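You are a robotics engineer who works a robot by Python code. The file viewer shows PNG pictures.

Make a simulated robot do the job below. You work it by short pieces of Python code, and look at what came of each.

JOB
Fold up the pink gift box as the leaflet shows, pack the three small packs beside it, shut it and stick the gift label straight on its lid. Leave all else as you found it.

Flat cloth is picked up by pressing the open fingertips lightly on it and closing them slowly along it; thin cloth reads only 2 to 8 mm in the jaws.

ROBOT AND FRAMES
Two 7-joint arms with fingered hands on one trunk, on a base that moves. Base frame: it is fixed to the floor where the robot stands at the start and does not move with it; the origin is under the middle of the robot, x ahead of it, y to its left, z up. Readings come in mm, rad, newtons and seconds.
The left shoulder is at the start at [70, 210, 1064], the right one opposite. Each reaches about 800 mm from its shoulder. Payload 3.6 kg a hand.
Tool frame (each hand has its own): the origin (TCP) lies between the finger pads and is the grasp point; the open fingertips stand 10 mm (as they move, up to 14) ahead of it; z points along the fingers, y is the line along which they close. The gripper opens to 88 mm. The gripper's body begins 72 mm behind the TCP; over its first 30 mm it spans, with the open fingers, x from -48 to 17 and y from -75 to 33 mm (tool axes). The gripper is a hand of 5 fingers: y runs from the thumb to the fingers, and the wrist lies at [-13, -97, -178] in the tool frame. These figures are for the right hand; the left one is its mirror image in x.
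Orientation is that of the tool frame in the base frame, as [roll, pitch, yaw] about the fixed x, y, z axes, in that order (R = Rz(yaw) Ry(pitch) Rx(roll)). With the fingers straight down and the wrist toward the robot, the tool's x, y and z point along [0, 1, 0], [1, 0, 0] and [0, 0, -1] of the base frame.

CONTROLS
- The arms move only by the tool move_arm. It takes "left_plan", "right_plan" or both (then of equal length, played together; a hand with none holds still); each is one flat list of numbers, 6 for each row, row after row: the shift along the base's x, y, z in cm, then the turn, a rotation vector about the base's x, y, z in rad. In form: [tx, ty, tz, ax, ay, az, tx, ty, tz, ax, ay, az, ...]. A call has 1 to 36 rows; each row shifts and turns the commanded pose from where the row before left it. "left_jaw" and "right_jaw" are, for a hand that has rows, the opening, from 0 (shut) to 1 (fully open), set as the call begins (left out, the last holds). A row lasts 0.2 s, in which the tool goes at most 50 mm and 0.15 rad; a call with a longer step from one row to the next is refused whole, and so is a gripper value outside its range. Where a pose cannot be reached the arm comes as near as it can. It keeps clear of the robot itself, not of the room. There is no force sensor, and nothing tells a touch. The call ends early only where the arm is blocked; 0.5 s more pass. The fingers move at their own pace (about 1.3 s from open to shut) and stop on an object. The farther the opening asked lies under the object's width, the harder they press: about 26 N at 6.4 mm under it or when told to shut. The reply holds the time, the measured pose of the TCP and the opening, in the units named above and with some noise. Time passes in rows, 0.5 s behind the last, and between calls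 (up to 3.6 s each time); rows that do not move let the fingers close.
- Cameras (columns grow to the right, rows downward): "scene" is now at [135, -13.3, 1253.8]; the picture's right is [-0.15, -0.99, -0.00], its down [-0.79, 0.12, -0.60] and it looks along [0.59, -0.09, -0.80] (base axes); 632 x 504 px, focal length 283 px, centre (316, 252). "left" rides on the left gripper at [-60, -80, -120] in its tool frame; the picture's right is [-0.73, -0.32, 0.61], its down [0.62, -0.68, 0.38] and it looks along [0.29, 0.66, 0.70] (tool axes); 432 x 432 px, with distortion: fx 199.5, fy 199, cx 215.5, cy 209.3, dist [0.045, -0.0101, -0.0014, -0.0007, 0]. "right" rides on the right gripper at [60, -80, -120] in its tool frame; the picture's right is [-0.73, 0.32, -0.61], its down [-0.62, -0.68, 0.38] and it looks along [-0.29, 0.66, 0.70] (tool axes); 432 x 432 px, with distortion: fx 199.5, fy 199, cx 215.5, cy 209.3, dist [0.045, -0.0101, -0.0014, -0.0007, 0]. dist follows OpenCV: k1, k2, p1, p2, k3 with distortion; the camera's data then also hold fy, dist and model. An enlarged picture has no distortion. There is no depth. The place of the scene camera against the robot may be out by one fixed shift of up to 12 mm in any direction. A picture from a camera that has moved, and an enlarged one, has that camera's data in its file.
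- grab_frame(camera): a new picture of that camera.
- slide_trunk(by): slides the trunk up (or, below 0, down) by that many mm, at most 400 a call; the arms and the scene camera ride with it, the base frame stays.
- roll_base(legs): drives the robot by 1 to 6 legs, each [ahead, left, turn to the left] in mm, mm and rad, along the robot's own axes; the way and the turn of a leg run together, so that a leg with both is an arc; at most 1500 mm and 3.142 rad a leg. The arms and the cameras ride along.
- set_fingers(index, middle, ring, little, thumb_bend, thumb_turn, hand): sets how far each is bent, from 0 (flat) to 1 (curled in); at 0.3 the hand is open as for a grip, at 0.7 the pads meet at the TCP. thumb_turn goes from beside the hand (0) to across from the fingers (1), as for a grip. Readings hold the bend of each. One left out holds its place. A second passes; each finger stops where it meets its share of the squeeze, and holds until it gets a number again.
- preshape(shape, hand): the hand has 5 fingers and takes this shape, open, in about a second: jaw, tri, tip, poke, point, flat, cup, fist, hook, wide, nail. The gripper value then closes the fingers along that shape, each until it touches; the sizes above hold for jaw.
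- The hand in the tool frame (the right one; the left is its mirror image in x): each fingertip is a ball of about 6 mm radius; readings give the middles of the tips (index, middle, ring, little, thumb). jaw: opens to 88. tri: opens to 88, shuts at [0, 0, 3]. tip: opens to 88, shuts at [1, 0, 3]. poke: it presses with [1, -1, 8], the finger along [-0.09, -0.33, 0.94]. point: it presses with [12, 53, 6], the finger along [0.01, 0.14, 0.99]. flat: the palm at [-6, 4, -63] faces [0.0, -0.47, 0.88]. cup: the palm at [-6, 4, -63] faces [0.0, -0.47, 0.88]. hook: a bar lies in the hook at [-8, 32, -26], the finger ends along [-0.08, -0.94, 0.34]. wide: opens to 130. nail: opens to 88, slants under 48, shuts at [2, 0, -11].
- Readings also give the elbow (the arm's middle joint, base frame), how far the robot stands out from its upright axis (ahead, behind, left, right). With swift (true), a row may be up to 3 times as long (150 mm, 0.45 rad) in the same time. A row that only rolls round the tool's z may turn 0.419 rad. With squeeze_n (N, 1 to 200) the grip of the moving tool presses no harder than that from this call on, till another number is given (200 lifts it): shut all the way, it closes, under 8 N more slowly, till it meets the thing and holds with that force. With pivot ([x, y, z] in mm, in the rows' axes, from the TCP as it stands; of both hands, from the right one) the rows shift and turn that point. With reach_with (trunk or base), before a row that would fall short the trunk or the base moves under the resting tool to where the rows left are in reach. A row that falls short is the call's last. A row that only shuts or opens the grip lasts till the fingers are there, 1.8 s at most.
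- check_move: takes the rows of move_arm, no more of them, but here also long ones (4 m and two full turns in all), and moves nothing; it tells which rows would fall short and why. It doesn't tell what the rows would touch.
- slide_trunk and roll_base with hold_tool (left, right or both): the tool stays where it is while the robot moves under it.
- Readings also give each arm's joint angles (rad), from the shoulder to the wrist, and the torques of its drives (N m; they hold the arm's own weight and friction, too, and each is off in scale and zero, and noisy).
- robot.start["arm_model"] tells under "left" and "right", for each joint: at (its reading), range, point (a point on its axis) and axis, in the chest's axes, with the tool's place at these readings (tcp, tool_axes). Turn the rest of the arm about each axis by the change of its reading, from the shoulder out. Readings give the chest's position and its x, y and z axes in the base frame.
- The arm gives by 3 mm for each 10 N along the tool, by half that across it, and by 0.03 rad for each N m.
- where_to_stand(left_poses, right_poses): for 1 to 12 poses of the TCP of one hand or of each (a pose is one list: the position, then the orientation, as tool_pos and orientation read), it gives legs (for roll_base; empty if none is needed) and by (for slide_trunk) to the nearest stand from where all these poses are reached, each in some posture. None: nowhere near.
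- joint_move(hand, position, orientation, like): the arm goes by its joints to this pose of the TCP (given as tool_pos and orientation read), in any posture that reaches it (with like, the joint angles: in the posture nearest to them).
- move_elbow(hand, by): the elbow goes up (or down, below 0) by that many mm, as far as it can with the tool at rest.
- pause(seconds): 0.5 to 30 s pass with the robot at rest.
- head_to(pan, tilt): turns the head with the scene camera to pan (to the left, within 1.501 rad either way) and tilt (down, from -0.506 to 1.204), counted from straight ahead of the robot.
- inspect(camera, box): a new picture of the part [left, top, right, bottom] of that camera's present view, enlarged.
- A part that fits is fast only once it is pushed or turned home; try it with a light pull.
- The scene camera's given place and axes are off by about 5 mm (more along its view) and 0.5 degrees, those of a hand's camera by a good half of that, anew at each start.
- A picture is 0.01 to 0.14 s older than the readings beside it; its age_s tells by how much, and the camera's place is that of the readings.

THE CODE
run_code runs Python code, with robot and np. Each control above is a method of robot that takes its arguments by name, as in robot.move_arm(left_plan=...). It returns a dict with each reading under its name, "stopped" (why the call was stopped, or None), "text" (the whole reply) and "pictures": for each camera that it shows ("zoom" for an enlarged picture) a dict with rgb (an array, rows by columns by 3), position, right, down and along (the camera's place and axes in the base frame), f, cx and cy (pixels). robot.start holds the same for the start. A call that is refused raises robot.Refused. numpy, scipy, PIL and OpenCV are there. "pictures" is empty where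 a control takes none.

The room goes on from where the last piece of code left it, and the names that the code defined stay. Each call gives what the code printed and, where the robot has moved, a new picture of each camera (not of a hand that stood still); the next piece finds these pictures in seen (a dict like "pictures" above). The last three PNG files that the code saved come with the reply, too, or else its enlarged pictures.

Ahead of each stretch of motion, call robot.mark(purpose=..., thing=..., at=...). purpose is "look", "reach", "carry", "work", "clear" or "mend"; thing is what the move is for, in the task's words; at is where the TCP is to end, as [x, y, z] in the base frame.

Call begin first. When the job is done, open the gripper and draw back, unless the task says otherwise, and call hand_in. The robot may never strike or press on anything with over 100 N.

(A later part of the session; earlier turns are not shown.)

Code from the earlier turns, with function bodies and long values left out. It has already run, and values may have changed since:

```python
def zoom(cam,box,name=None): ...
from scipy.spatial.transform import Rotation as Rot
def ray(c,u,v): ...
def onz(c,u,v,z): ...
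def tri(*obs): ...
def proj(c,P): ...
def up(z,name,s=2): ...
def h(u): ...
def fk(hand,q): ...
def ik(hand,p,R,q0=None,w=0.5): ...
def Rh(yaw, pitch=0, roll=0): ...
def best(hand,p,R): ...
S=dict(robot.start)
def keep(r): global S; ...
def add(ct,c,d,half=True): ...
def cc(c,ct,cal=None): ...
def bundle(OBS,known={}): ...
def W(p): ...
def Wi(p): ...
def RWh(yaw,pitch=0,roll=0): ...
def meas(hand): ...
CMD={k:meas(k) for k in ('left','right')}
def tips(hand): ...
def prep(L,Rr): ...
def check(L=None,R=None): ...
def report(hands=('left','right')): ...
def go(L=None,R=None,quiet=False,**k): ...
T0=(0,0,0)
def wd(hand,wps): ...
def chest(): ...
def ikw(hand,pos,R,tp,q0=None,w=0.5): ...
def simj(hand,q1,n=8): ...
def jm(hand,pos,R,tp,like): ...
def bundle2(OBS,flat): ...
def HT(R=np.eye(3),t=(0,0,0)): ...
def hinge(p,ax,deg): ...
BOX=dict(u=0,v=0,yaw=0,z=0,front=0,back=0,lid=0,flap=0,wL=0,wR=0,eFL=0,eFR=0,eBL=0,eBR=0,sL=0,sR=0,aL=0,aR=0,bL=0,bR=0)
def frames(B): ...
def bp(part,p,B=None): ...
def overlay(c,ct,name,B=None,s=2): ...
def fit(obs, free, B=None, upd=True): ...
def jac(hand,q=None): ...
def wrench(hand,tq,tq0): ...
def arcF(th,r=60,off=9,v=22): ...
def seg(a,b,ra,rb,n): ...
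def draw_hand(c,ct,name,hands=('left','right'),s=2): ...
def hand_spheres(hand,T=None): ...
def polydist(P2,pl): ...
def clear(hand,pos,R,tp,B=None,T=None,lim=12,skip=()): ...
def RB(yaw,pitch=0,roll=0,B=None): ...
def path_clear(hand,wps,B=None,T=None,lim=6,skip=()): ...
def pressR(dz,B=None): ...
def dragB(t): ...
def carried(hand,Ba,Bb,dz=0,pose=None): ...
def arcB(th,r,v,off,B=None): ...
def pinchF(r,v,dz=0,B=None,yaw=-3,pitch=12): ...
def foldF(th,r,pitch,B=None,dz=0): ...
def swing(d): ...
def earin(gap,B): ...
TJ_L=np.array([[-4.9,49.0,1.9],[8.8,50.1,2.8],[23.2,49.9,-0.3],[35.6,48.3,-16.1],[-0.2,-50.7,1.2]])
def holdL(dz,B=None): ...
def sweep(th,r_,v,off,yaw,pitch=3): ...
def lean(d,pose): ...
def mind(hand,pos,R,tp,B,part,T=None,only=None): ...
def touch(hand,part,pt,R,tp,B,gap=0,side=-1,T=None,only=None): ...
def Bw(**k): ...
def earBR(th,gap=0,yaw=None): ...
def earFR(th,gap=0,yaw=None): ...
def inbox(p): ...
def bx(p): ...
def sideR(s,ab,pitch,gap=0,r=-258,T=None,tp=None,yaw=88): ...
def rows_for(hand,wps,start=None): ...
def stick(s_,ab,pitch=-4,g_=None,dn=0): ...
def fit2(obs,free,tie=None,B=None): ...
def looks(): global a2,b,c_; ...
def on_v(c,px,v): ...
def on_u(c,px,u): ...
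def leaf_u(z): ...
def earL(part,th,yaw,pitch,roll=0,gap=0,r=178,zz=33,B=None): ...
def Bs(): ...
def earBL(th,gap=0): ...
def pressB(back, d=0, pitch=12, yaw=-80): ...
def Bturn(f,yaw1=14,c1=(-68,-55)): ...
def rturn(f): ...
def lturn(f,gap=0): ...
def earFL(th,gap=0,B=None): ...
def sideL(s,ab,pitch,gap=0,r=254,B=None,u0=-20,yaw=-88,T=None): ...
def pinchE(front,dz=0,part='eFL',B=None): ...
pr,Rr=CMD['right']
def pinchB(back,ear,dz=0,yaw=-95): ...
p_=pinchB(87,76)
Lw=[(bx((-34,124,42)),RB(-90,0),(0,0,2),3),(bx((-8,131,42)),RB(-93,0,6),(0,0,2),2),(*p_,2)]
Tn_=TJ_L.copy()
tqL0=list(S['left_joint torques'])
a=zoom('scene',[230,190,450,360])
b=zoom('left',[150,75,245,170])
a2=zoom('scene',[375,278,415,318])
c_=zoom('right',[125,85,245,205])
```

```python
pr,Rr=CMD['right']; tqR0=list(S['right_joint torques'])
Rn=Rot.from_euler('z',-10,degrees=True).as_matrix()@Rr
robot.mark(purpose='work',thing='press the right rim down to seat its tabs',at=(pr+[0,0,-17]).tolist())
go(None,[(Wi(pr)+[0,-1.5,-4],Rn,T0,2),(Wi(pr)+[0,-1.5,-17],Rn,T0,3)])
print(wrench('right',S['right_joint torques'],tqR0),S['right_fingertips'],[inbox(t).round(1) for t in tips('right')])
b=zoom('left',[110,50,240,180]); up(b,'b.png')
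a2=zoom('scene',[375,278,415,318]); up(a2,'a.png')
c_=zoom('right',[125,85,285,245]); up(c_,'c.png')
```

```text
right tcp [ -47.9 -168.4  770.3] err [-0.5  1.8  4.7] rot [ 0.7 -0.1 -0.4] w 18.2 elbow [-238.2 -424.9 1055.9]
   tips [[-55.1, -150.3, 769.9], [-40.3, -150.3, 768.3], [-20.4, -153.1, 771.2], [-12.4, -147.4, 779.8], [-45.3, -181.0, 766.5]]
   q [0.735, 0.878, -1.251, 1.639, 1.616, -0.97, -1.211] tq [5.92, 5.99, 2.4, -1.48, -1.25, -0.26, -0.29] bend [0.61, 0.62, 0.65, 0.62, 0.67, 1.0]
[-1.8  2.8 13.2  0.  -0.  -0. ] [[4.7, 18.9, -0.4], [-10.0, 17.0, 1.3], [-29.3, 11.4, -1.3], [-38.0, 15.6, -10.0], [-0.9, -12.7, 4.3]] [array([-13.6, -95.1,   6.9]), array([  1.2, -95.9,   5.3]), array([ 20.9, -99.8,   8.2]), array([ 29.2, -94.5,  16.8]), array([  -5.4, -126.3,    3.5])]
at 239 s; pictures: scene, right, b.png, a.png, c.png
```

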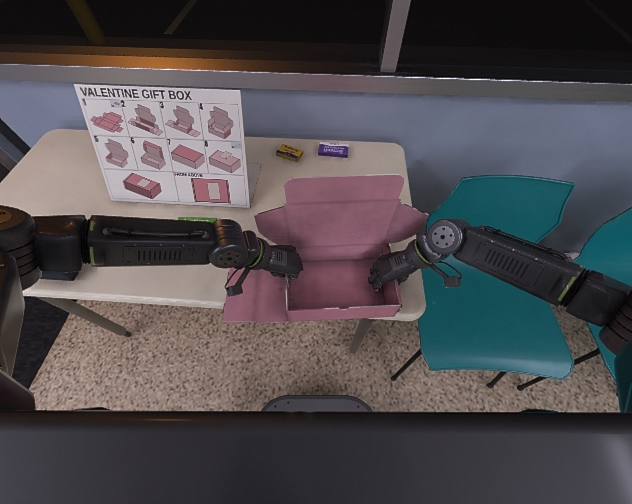

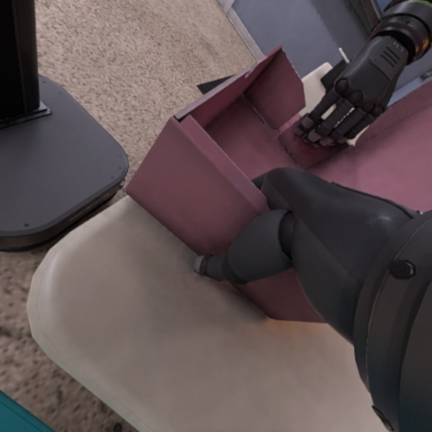

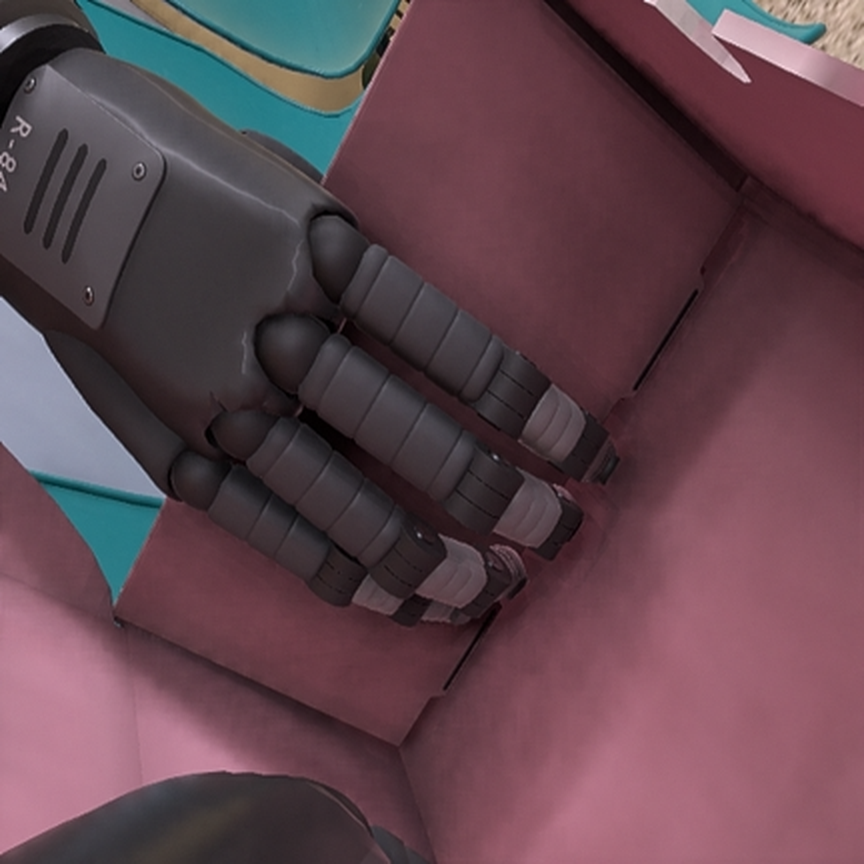

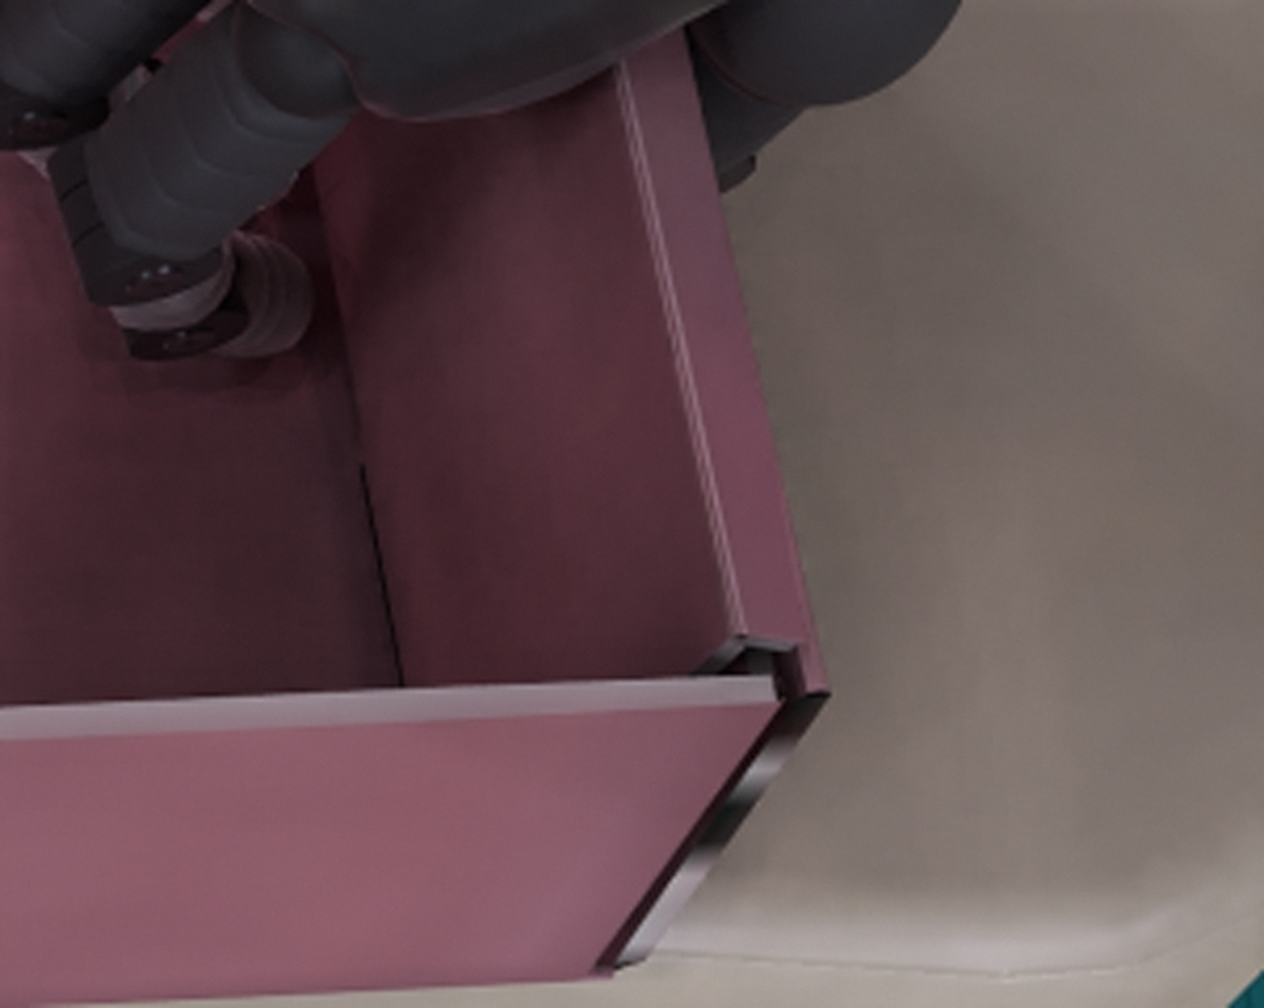

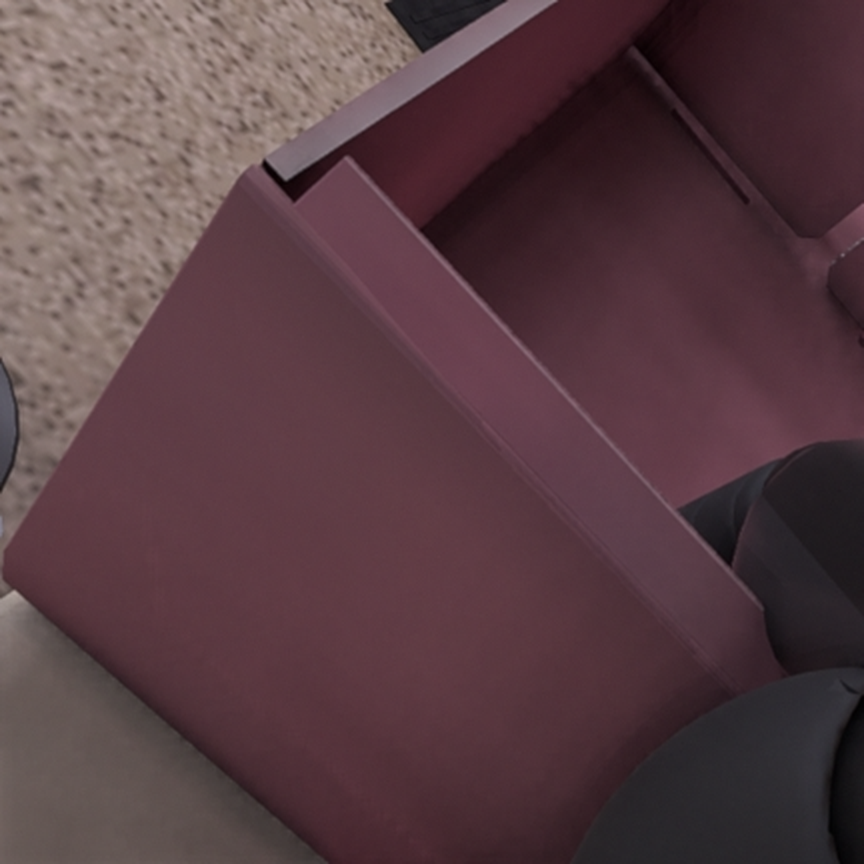

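```python
pr,Rr=CMD['right']; th_=np.array([-0.9,-12.7,4.3]); pt=tips('right')[4]
Rn=RB(93,14); print(np.degrees(Rot.from_matrix(Rn@Rr.T).magnitude()),np.round(ikw('right',pt+[0,0,-5],Rn,th_)[1:3],2))
robot.mark(purpose='work',thing='press the right rim down to seat its tabs',at=(W(pt+[0,0,-7])-Rn@th_).tolist())
go(None,[(pt+[0,0,8],RB(93,0),th_,1),(pt+[0,0,13],Rn,th_,2),(pt+[0,0,-7],Rn,th_,4)])
print(wrench('right',S['right_joint torques'],tqR0),S['right_fingertips'],[inbox(t).round(1) for t in tips('right')])
b=zoom('left',[110,50,240,180]); up(b,'b.png')
a2=zoom('scene',[375,278,415,318]); up(a2,'a.png')
c_=zoom('right',[125,85,285,245]); up(c_,'c.png')
```

```text
17.19308278256726 [0.  0.4]
right tcp [ -46.8 -170.8  774. ] err [ 0.6 -0.9  7.2] rot [-0.4 -0.9  0.2] w 17.8 elbow [-261.7 -428.7 1036.7]
   tips [[-54.2, -152.7, 779.0], [-37.9, -151.4, 777.0], [-19.4, -150.9, 777.2], [-9.1, -148.1, 788.9], [-44.9, -182.5, 768.1]]
   q [0.599, 0.885, -1.093, 1.504, 1.972, -0.986, -1.576] tq [2.37, 6.54, 0.41, -1.25, -1.33, 0.28, 0.05] bend [0.6, 0.6, 0.59, 0.57, 0.67, 1.0]
[ 4.2  1.9 16.1 -0.4  0.5  0.9] [[5.4, 19.4, -0.6], [-11.0, 18.4, 1.5], [-29.4, 16.9, 1.2], [-40.1, 21.3, -9.6], [-0.5, -12.9, 3.0]] [array([-12.9, -97.6,  16. ]), array([  3.6, -97.2,  14. ]), array([ 22. , -97.7,  14.2]), array([ 32.4, -95.4,  25.9]), array([  -5.1, -127.8,    5.1])]
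at 241 s; pictures: scene, right, b.png, a.png, c.png
```

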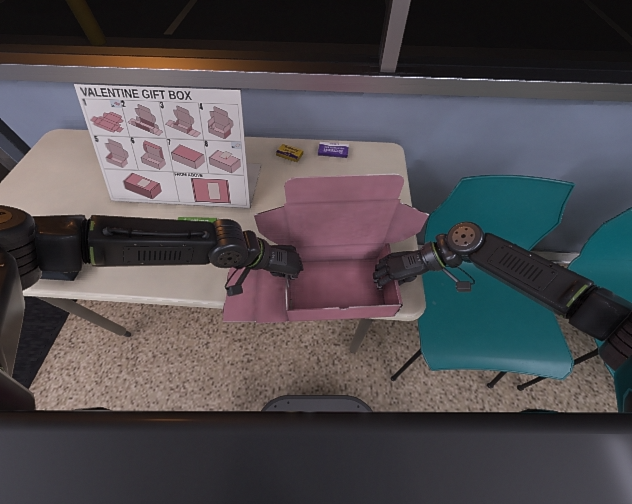

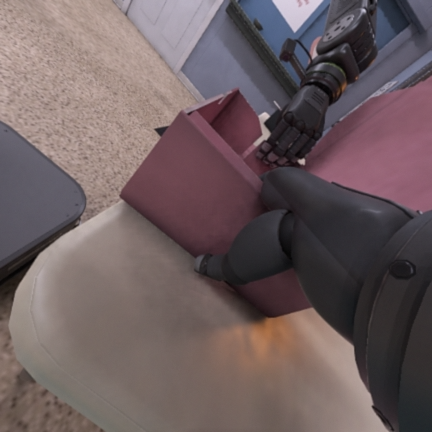

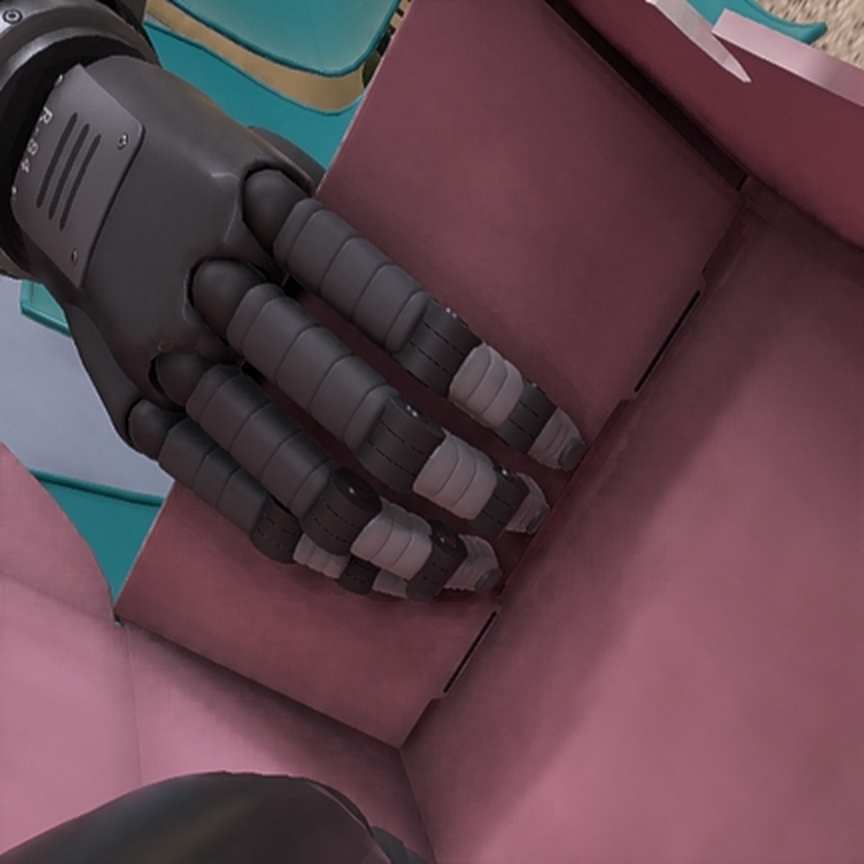

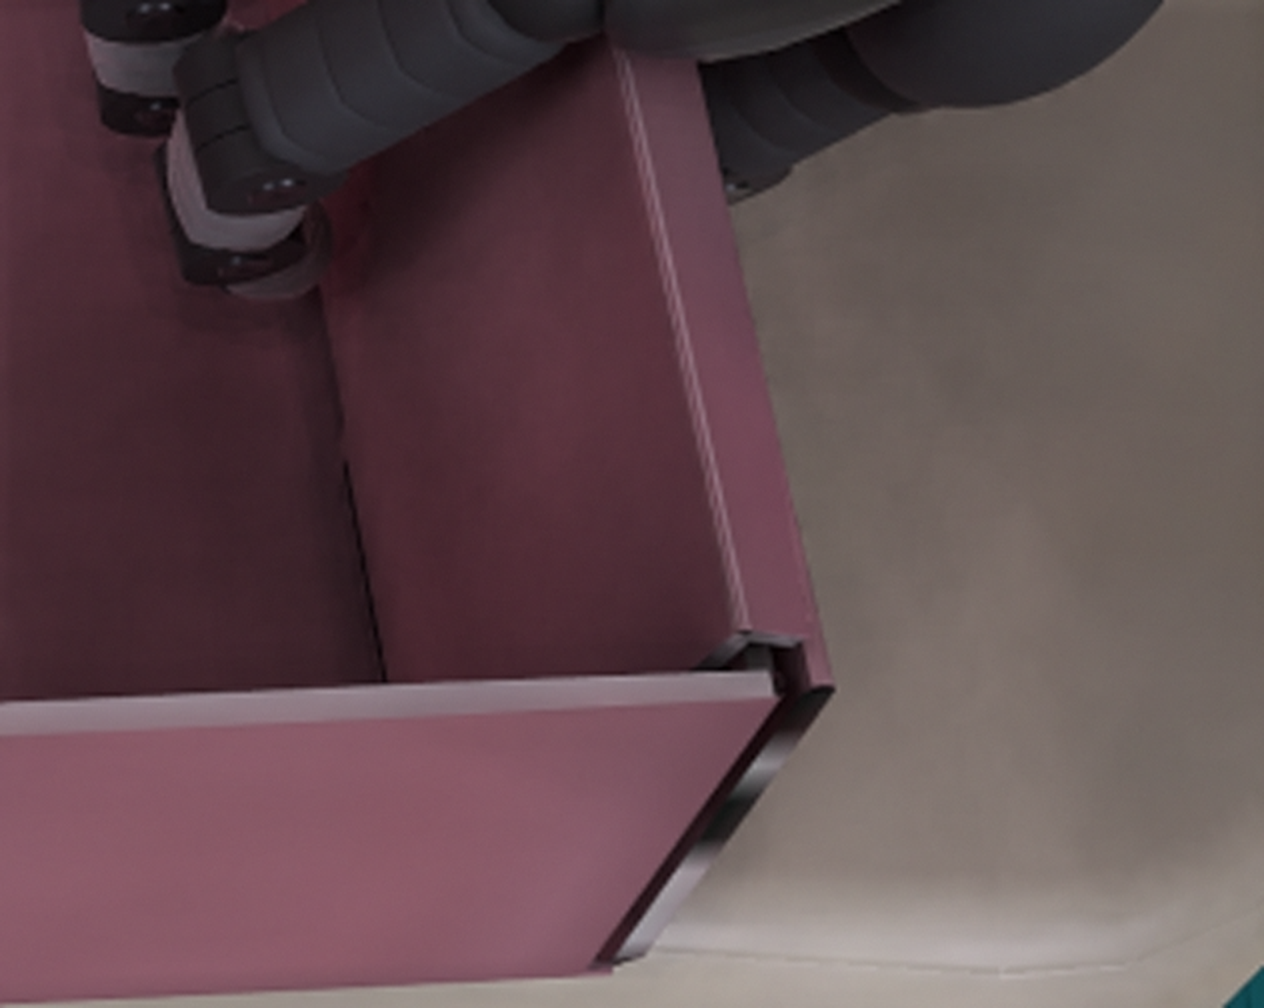

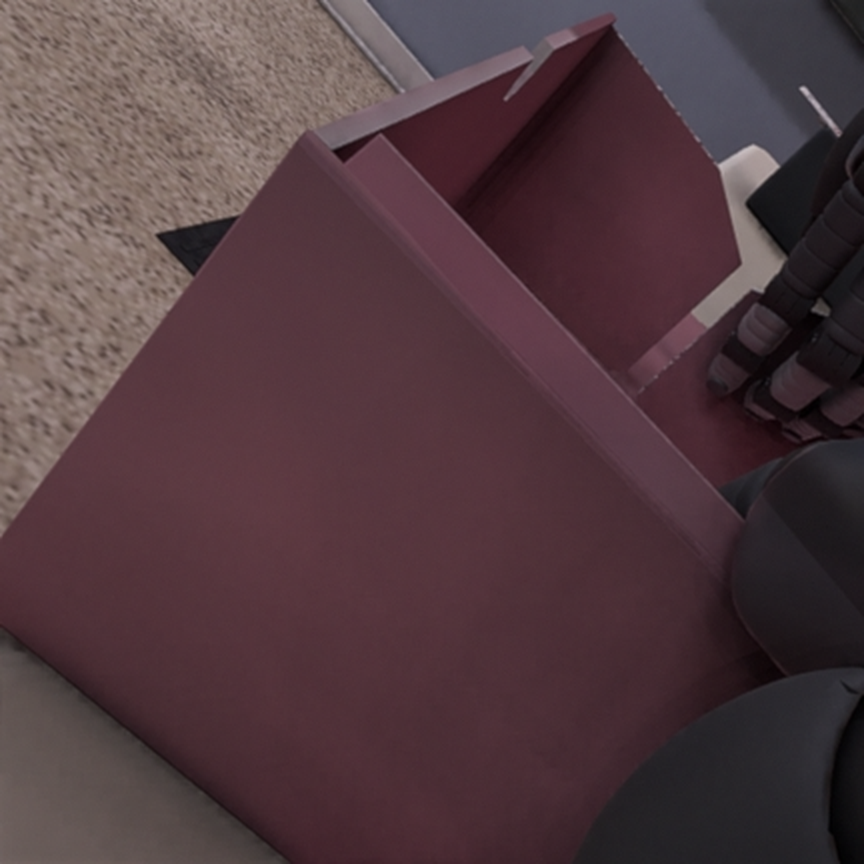

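```python
b0=zoom('left',[185,75,235,125]); up(b0,'c.png')
r=keep(robot.set_fingers(index=0.78,middle=0.78,ring=0.78,little=0.78,hand='right'))
report(('right',)); print(wrench('right',S['right_joint torques'],tqR0),S['right_fingertips'],[inbox(t).round(1) for t in tips('right')])
b=zoom('left',[185,75,235,125]); up(b,'b.png')
a2=zoom('scene',[375,278,415,318]); up(a2,'a.png')
```

```text
right tcp [ -47.3 -164.   773.4] err [0.  5.9 6.6] rot [-0.7 -0.1  0.5] w 6.4 elbow [-253.2 -426.6 1037.8]
   tips [[-54.3, -163.8, 776.5], [-38.2, -163.4, 778.1], [-25.3, -162.7, 779.4], [-13.1, -161.8, 788.2], [-44.5, -179.8, 766.3]]
   q [0.609, 0.876, -1.101, 1.501, 1.965, -0.998, -1.559] tq [2.37, 12.04, 0.07, -4.98, -2.84, 0.25, -0.24] bend [0.73, 0.74, 0.74, 0.74, 0.68, 1.0]
[ 2.8 11.9 19.4 -0.7  0.5  0.8] [[6.9, 1.7, -2.8], [-9.1, 0.7, -4.7], [-22.0, 0.2, -6.1], [-34.3, 1.7, -14.8], [-1.0, -17.2, 3.2]] [array([ -13.5, -108.7,   13.5]), array([   2.5, -109.1,   15.1]), array([  15.5, -109.1,   16.4]), array([  27.8, -108.9,   25.2]), array([  -4.6, -125.2,    3.3])]
at 242 s; pictures: scene, right, c.png, b.png, a.png
```

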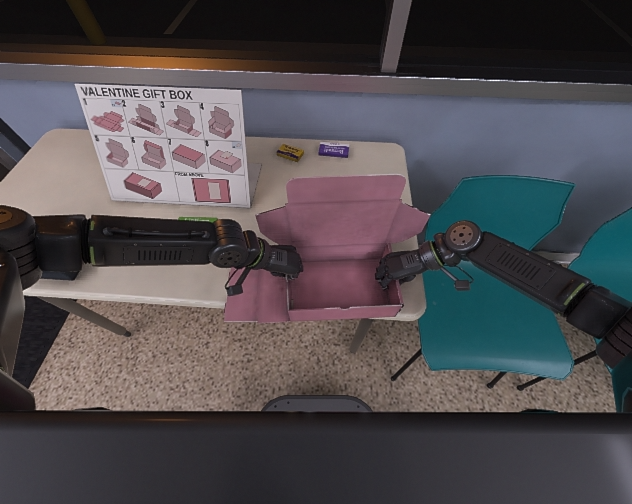

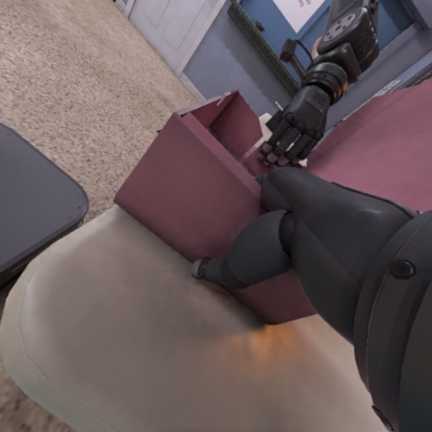

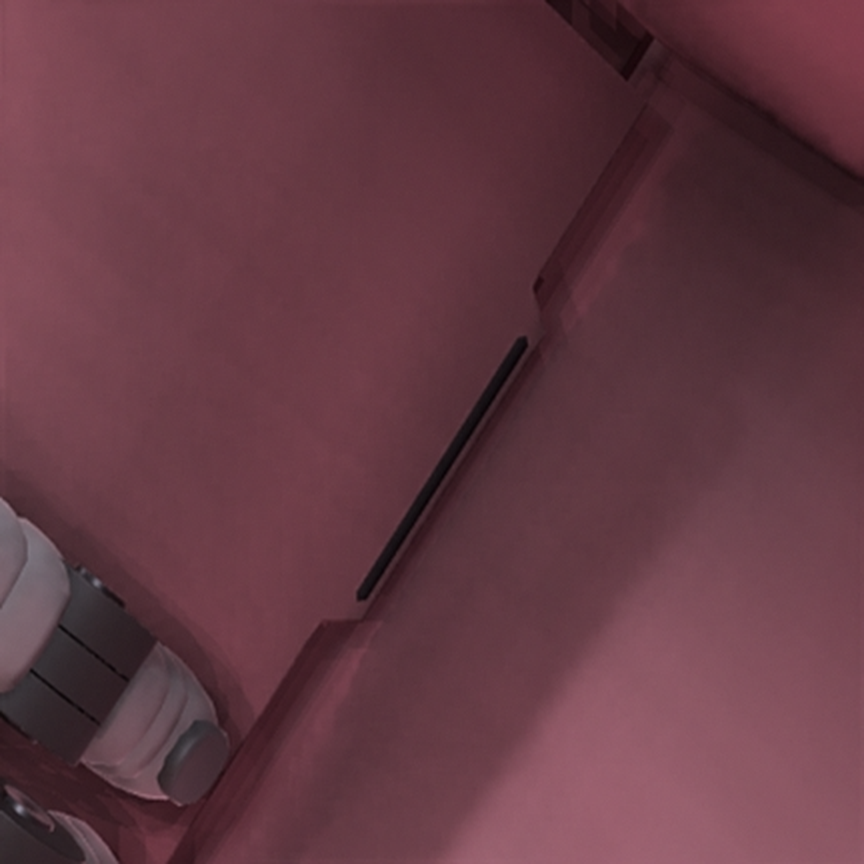

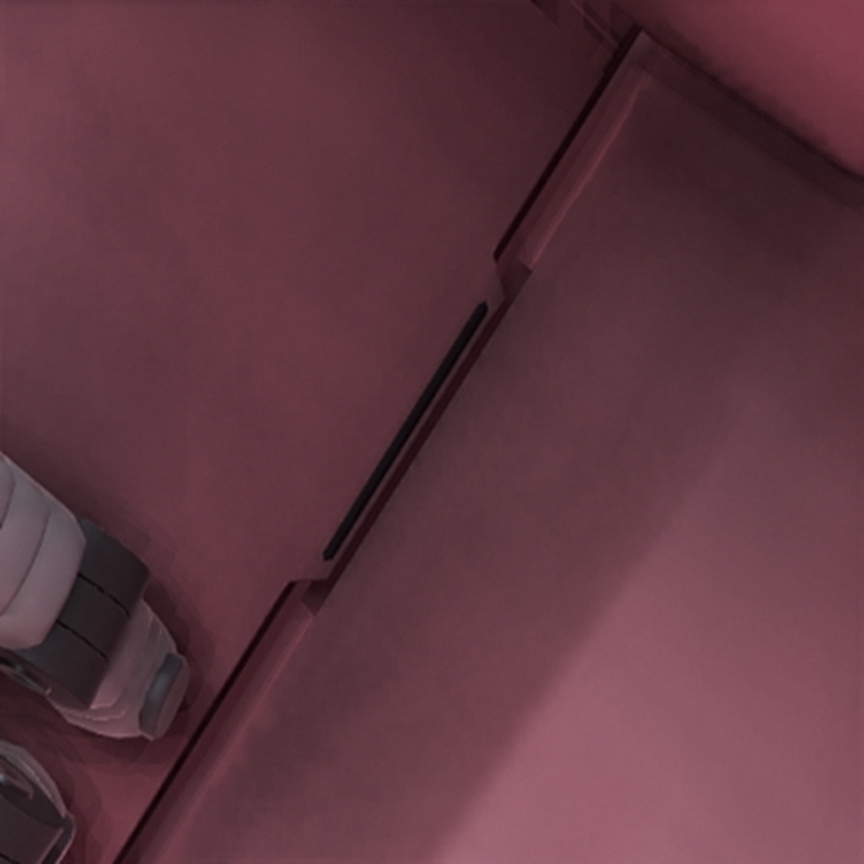

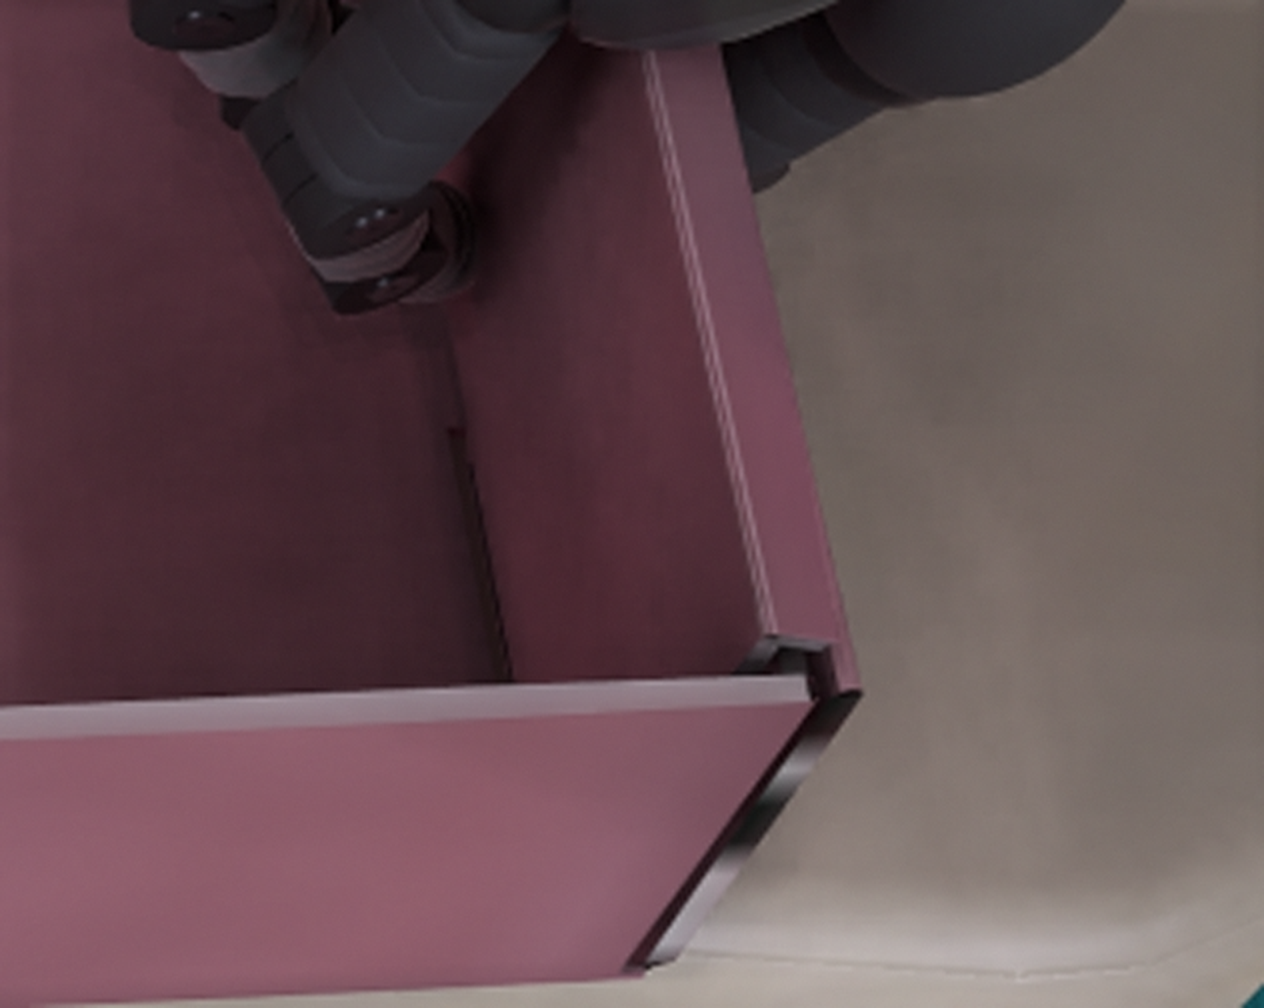

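```python
r=keep(robot.set_fingers(thumb_bend=0.5,thumb_turn=0.45,hand='right'))
report(('right',)); print(wrench('right',S['right_joint torques'],tqR0),S['right_fingertips'],[inbox(t).round(1) for t in tips('right')])
b=zoom('left',[185,75,235,125]); up(b,'b.png')
a2=zoom('scene',[375,278,415,318]); up(a2,'a.png')
c_=robot.grab_frame(camera='right')['pictures']['right']; up(c_,'c.png')
```

```text
right tcp [ -46.3 -163.4  775.9] err [1.1 6.5 9.1] rot [-0.5 -0.3  0.5] w 8.2 elbow [-256.8 -424.8 1037.3]
   tips [[-49.7, -172.6, 783.1], [-36.9, -171.5, 785.4], [-24.1, -170.9, 785.7], [-14.1, -171.5, 795.2], [-50.9, -191.3, 767.5]]
   q [0.609, 0.874, -1.1, 1.503, 1.967, -0.993, -1.56] tq [0.48, 15.66, -1.37, -6.68, -3.54, -0.86, -0.13] bend [0.78, 0.79, 0.78, 0.79, 0.55, 1.0]
[ 6.8 18.8 19.7 -0.8  0.5  0.8] [[4.4, -6.8, -9.0], [-8.4, -6.7, -11.3], [-21.2, -7.4, -11.8], [-31.1, -6.9, -21.4], [7.8, -28.4, 1.8]] [array([  -9.4, -117.7,   20.1]), array([   3.4, -117.3,   22.4]), array([  16.2, -117.4,   22.7]), array([  26.2, -118.5,   32.2]), array([ -11.6, -136.3,    4.5])]
at 244 s; pictures: scene, b.png, a.png, c.png
```

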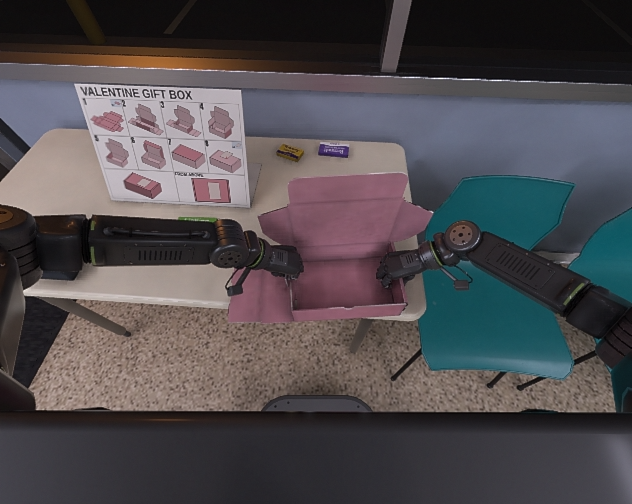

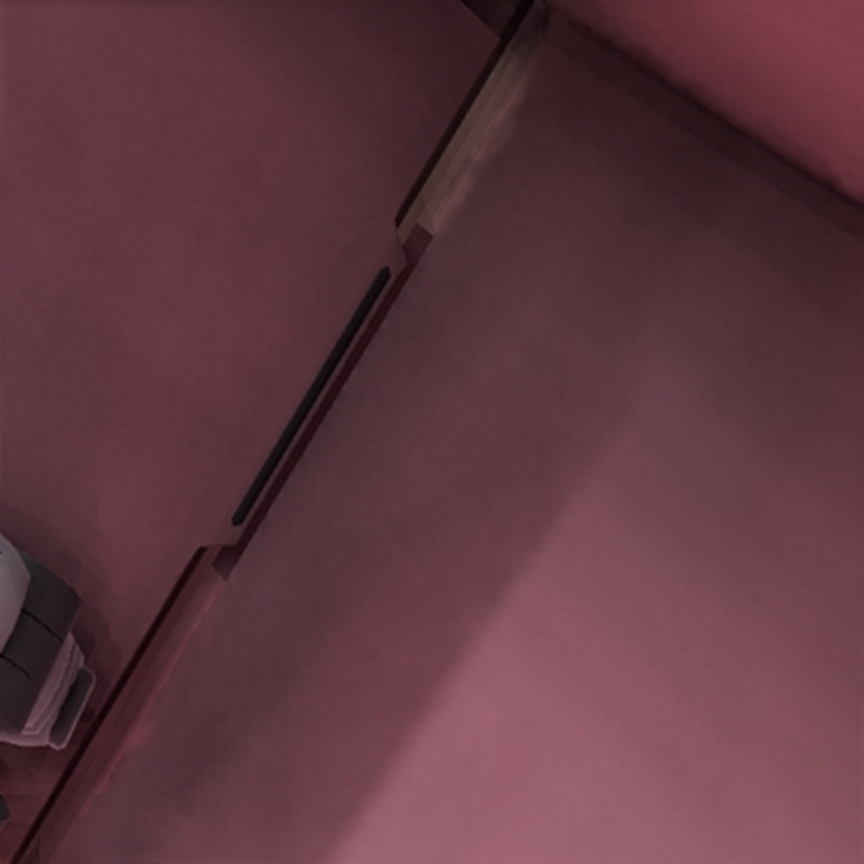

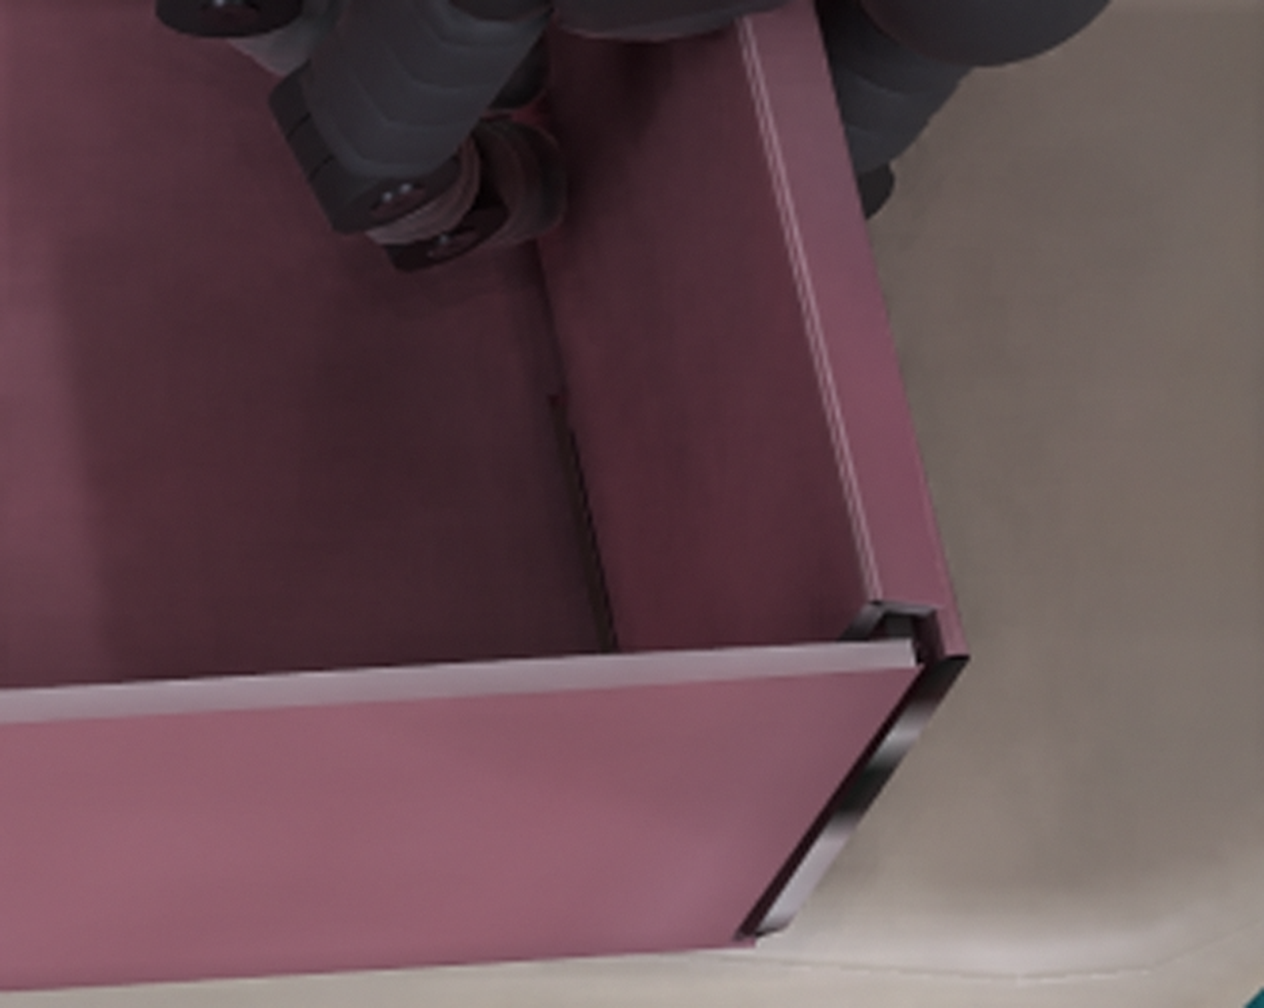

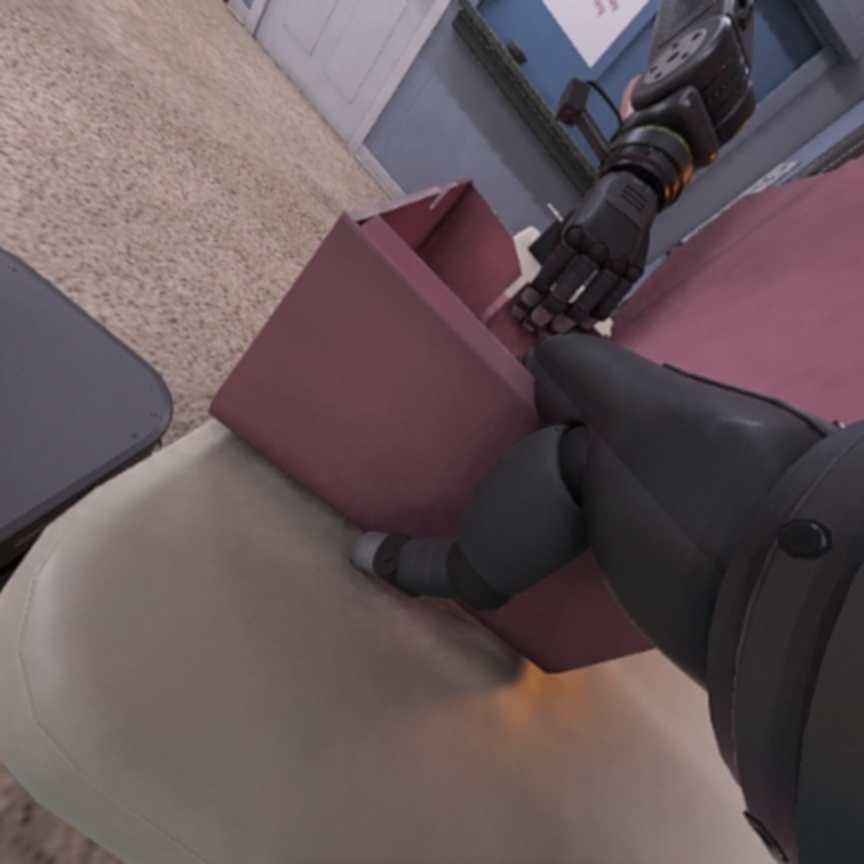

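```python
pr,Rr=CMD['right']; pm=Wi(meas('right')[0])
robot.mark(purpose='mend',thing='right rim of the gift box: free the thumb from the table',at=W(pm+[0,0,6]).tolist())
go(None,[(pm+[0,0,6],Rr,T0,2)],quiet=True)
r=keep(robot.set_fingers(thumb_bend=0.35,thumb_turn=0.15,hand='right'))
report(('right',)); tqR0=list(S['right_joint torques']); print(S['right_fingertips'],[inbox(t).round(1) for t in tips('right')])
c_=robot.grab_frame(camera='right')['pictures']['right']; up(c_,'c.png')
b=zoom('left',[110,50,240,180]); up(b,'b.png')
a=zoom('scene',[230,190,450,360]); overlay(a,'scene','a.png')
```

```text
right tcp [ -47.  -160.8  782.4] err [-0.7  2.6  0.5] rot [ 0.4 -0.1  0.1] w 50.1 elbow [-259.5 -427.6 1037.6]
   tips [[-49.7, -172.5, 788.4], [-38.7, -171.4, 792.7], [-24.2, -171.1, 792.1], [-15.7, -170.4, 801.2], [-100.9, -211.5, 788.4]]
   q [0.604, 0.883, -1.089, 1.532, 1.974, -0.988, -1.543] tq [8.44, 9.87, 4.85, -0.16, -0.69, -0.48, 0.01] bend [0.79, 0.8, 0.79, 0.8, 0.35, 0.52]
[[4.0, -9.5, -8.6], [-7.1, -8.5, -12.8], [-21.6, -9.9, -12.5], [-30.1, -7.9, -21.3], [59.1, -41.6, -17.1]] [array([  -9.4, -117.6,   25.4]), array([   1.6, -117.1,   29.7]), array([  16.2, -117.6,   29.1]), array([  24.7, -117.4,   38.2]), array([ -62.6, -153.8,   25.4])]
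at 246 s; pictures: scene, right, c.png, b.png, a.png
```

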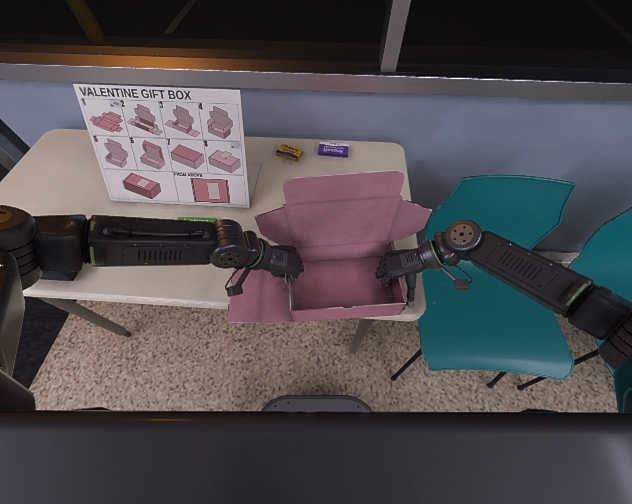

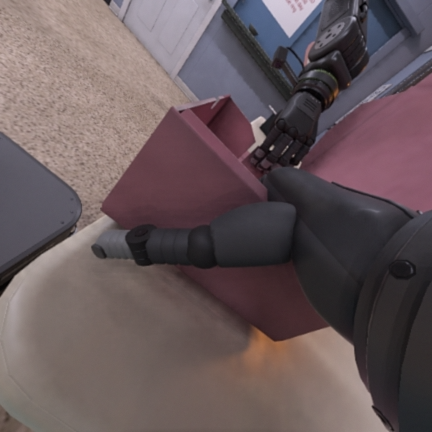

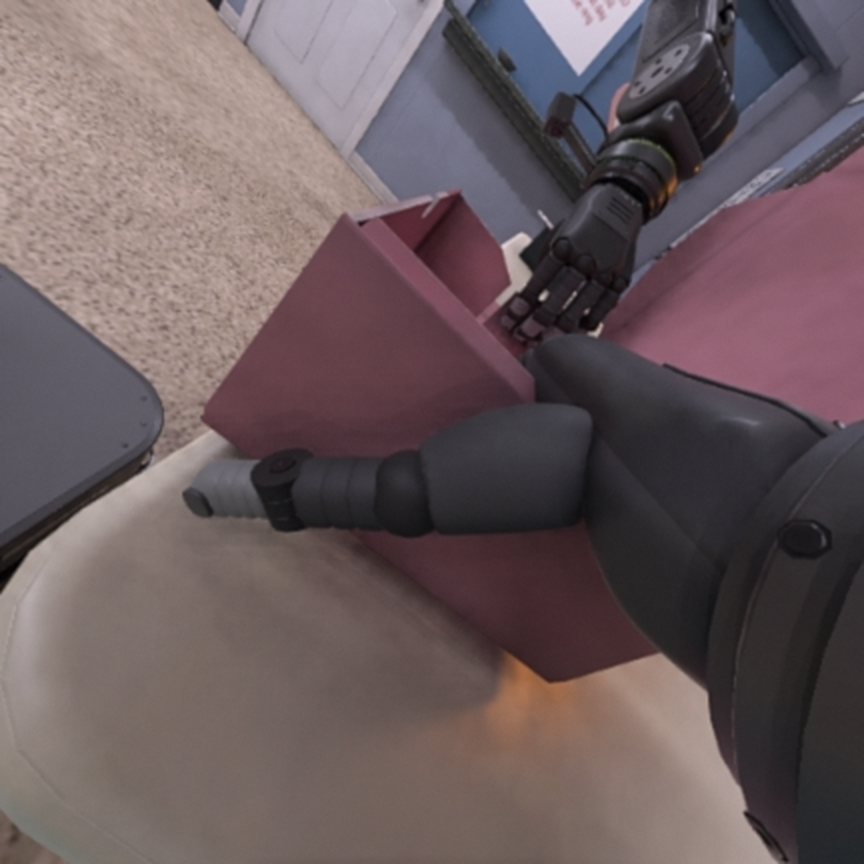

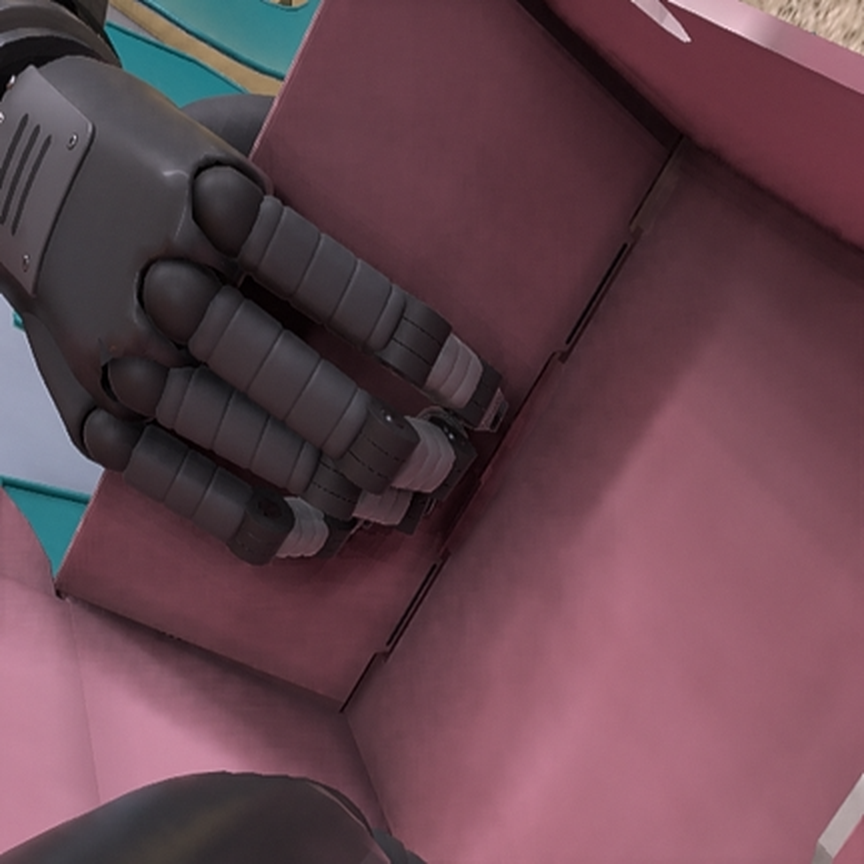

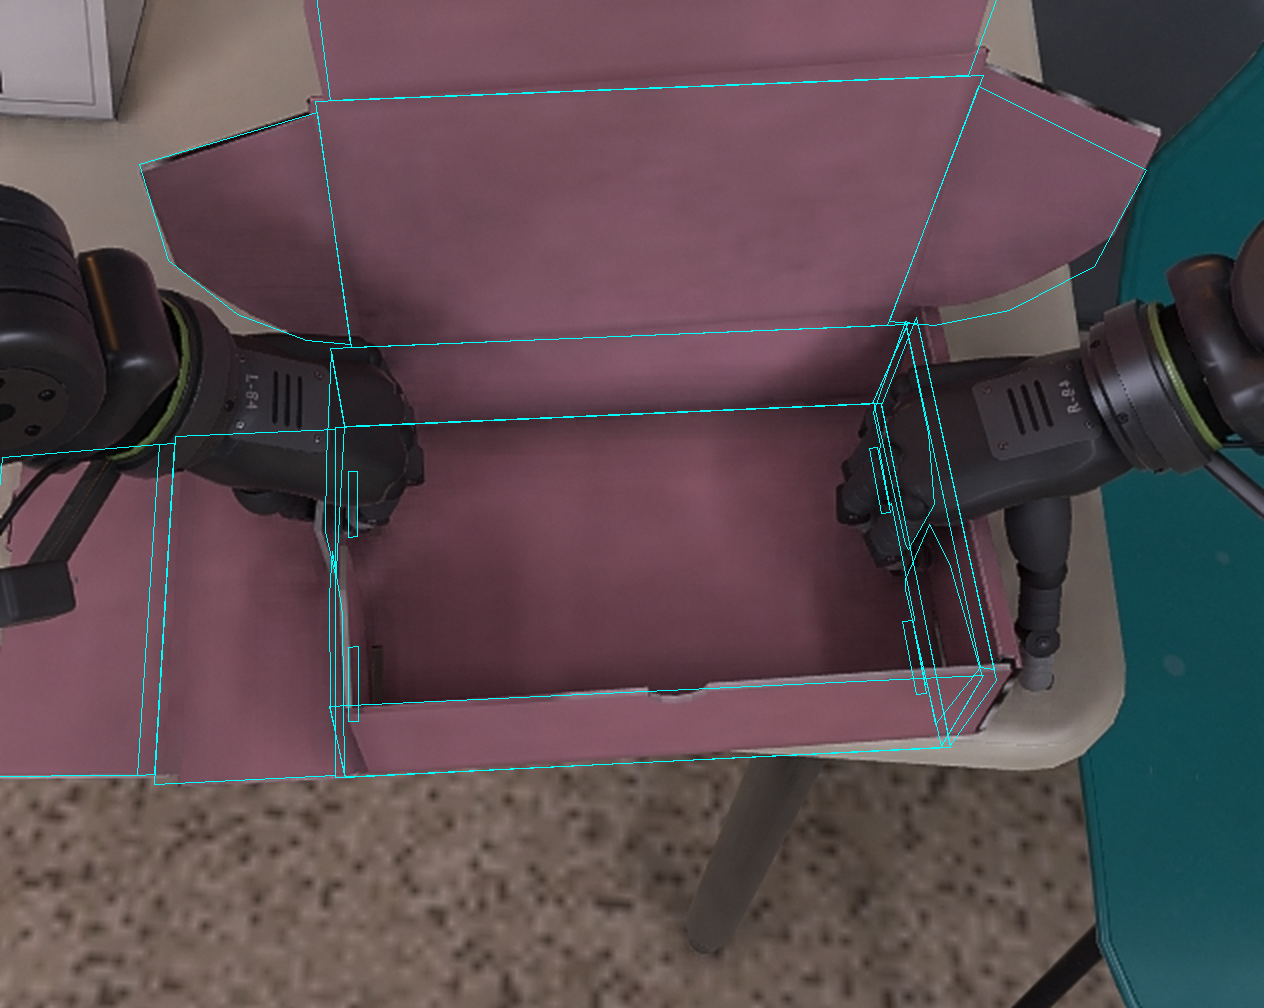

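```python
pr,Rr=CMD['right']
robot.mark(purpose='work',thing='press the right rim down to seat its tabs',at=(pr+[0,0,-26]).tolist())
go(None,[(Wi(pr)+[0,0,-26],Rr,T0,5)])
print(wrench('right',S['right_joint torques'],tqR0),S['right_fingertips'],[inbox(t).round(1) for t in tips('right')])
b=zoom('left',[185,75,235,125]); up(b,'b.png')
a2=zoom('scene',[378,278,418,318]); up(a2,'a.png')
c_=zoom('left',[110,50,240,180]); up(c_,'c.png')
```

```text
right tcp [ -45.8 -160.9  769. ] err [ 0.5  2.5 13.1] rot [ 0.7 -1.3 -0.4] w 53.3 elbow [-258.8 -423.4 1035.2]
   tips [[-48.8, -173.5, 777.0], [-37.6, -172.1, 780.9], [-22.3, -172.8, 780.2], [-16.0, -172.4, 790.1], [-105.2, -211.1, 776.1]]
   q [0.604, 0.862, -1.117, 1.48, 1.995, -0.958, -1.602] tq [-2.4, 9.78, -3.13, -5.52, -3.38, 0.1, 0.01] bend [0.79, 0.8, 0.79, 0.8, 0.39, 0.46]
[ 0.4 -2.3 29.4 -0.4  0.   0.5] [[4.1, -9.9, -10.9], [-7.3, -8.7, -14.4], [-22.4, -11.1, -13.9], [-29.0, -8.8, -23.4], [63.9, -40.5, -19.4]] [array([  -8.6, -118.7,   14. ]), array([   2.7, -117.9,   17.9]), array([  17.9, -119.4,   17.2]), array([  24.3, -119.3,   27.1]), array([ -66.8, -153.1,   13.1])]
at 247 s; pictures: scene, right, b.png, a.png, c.png
```

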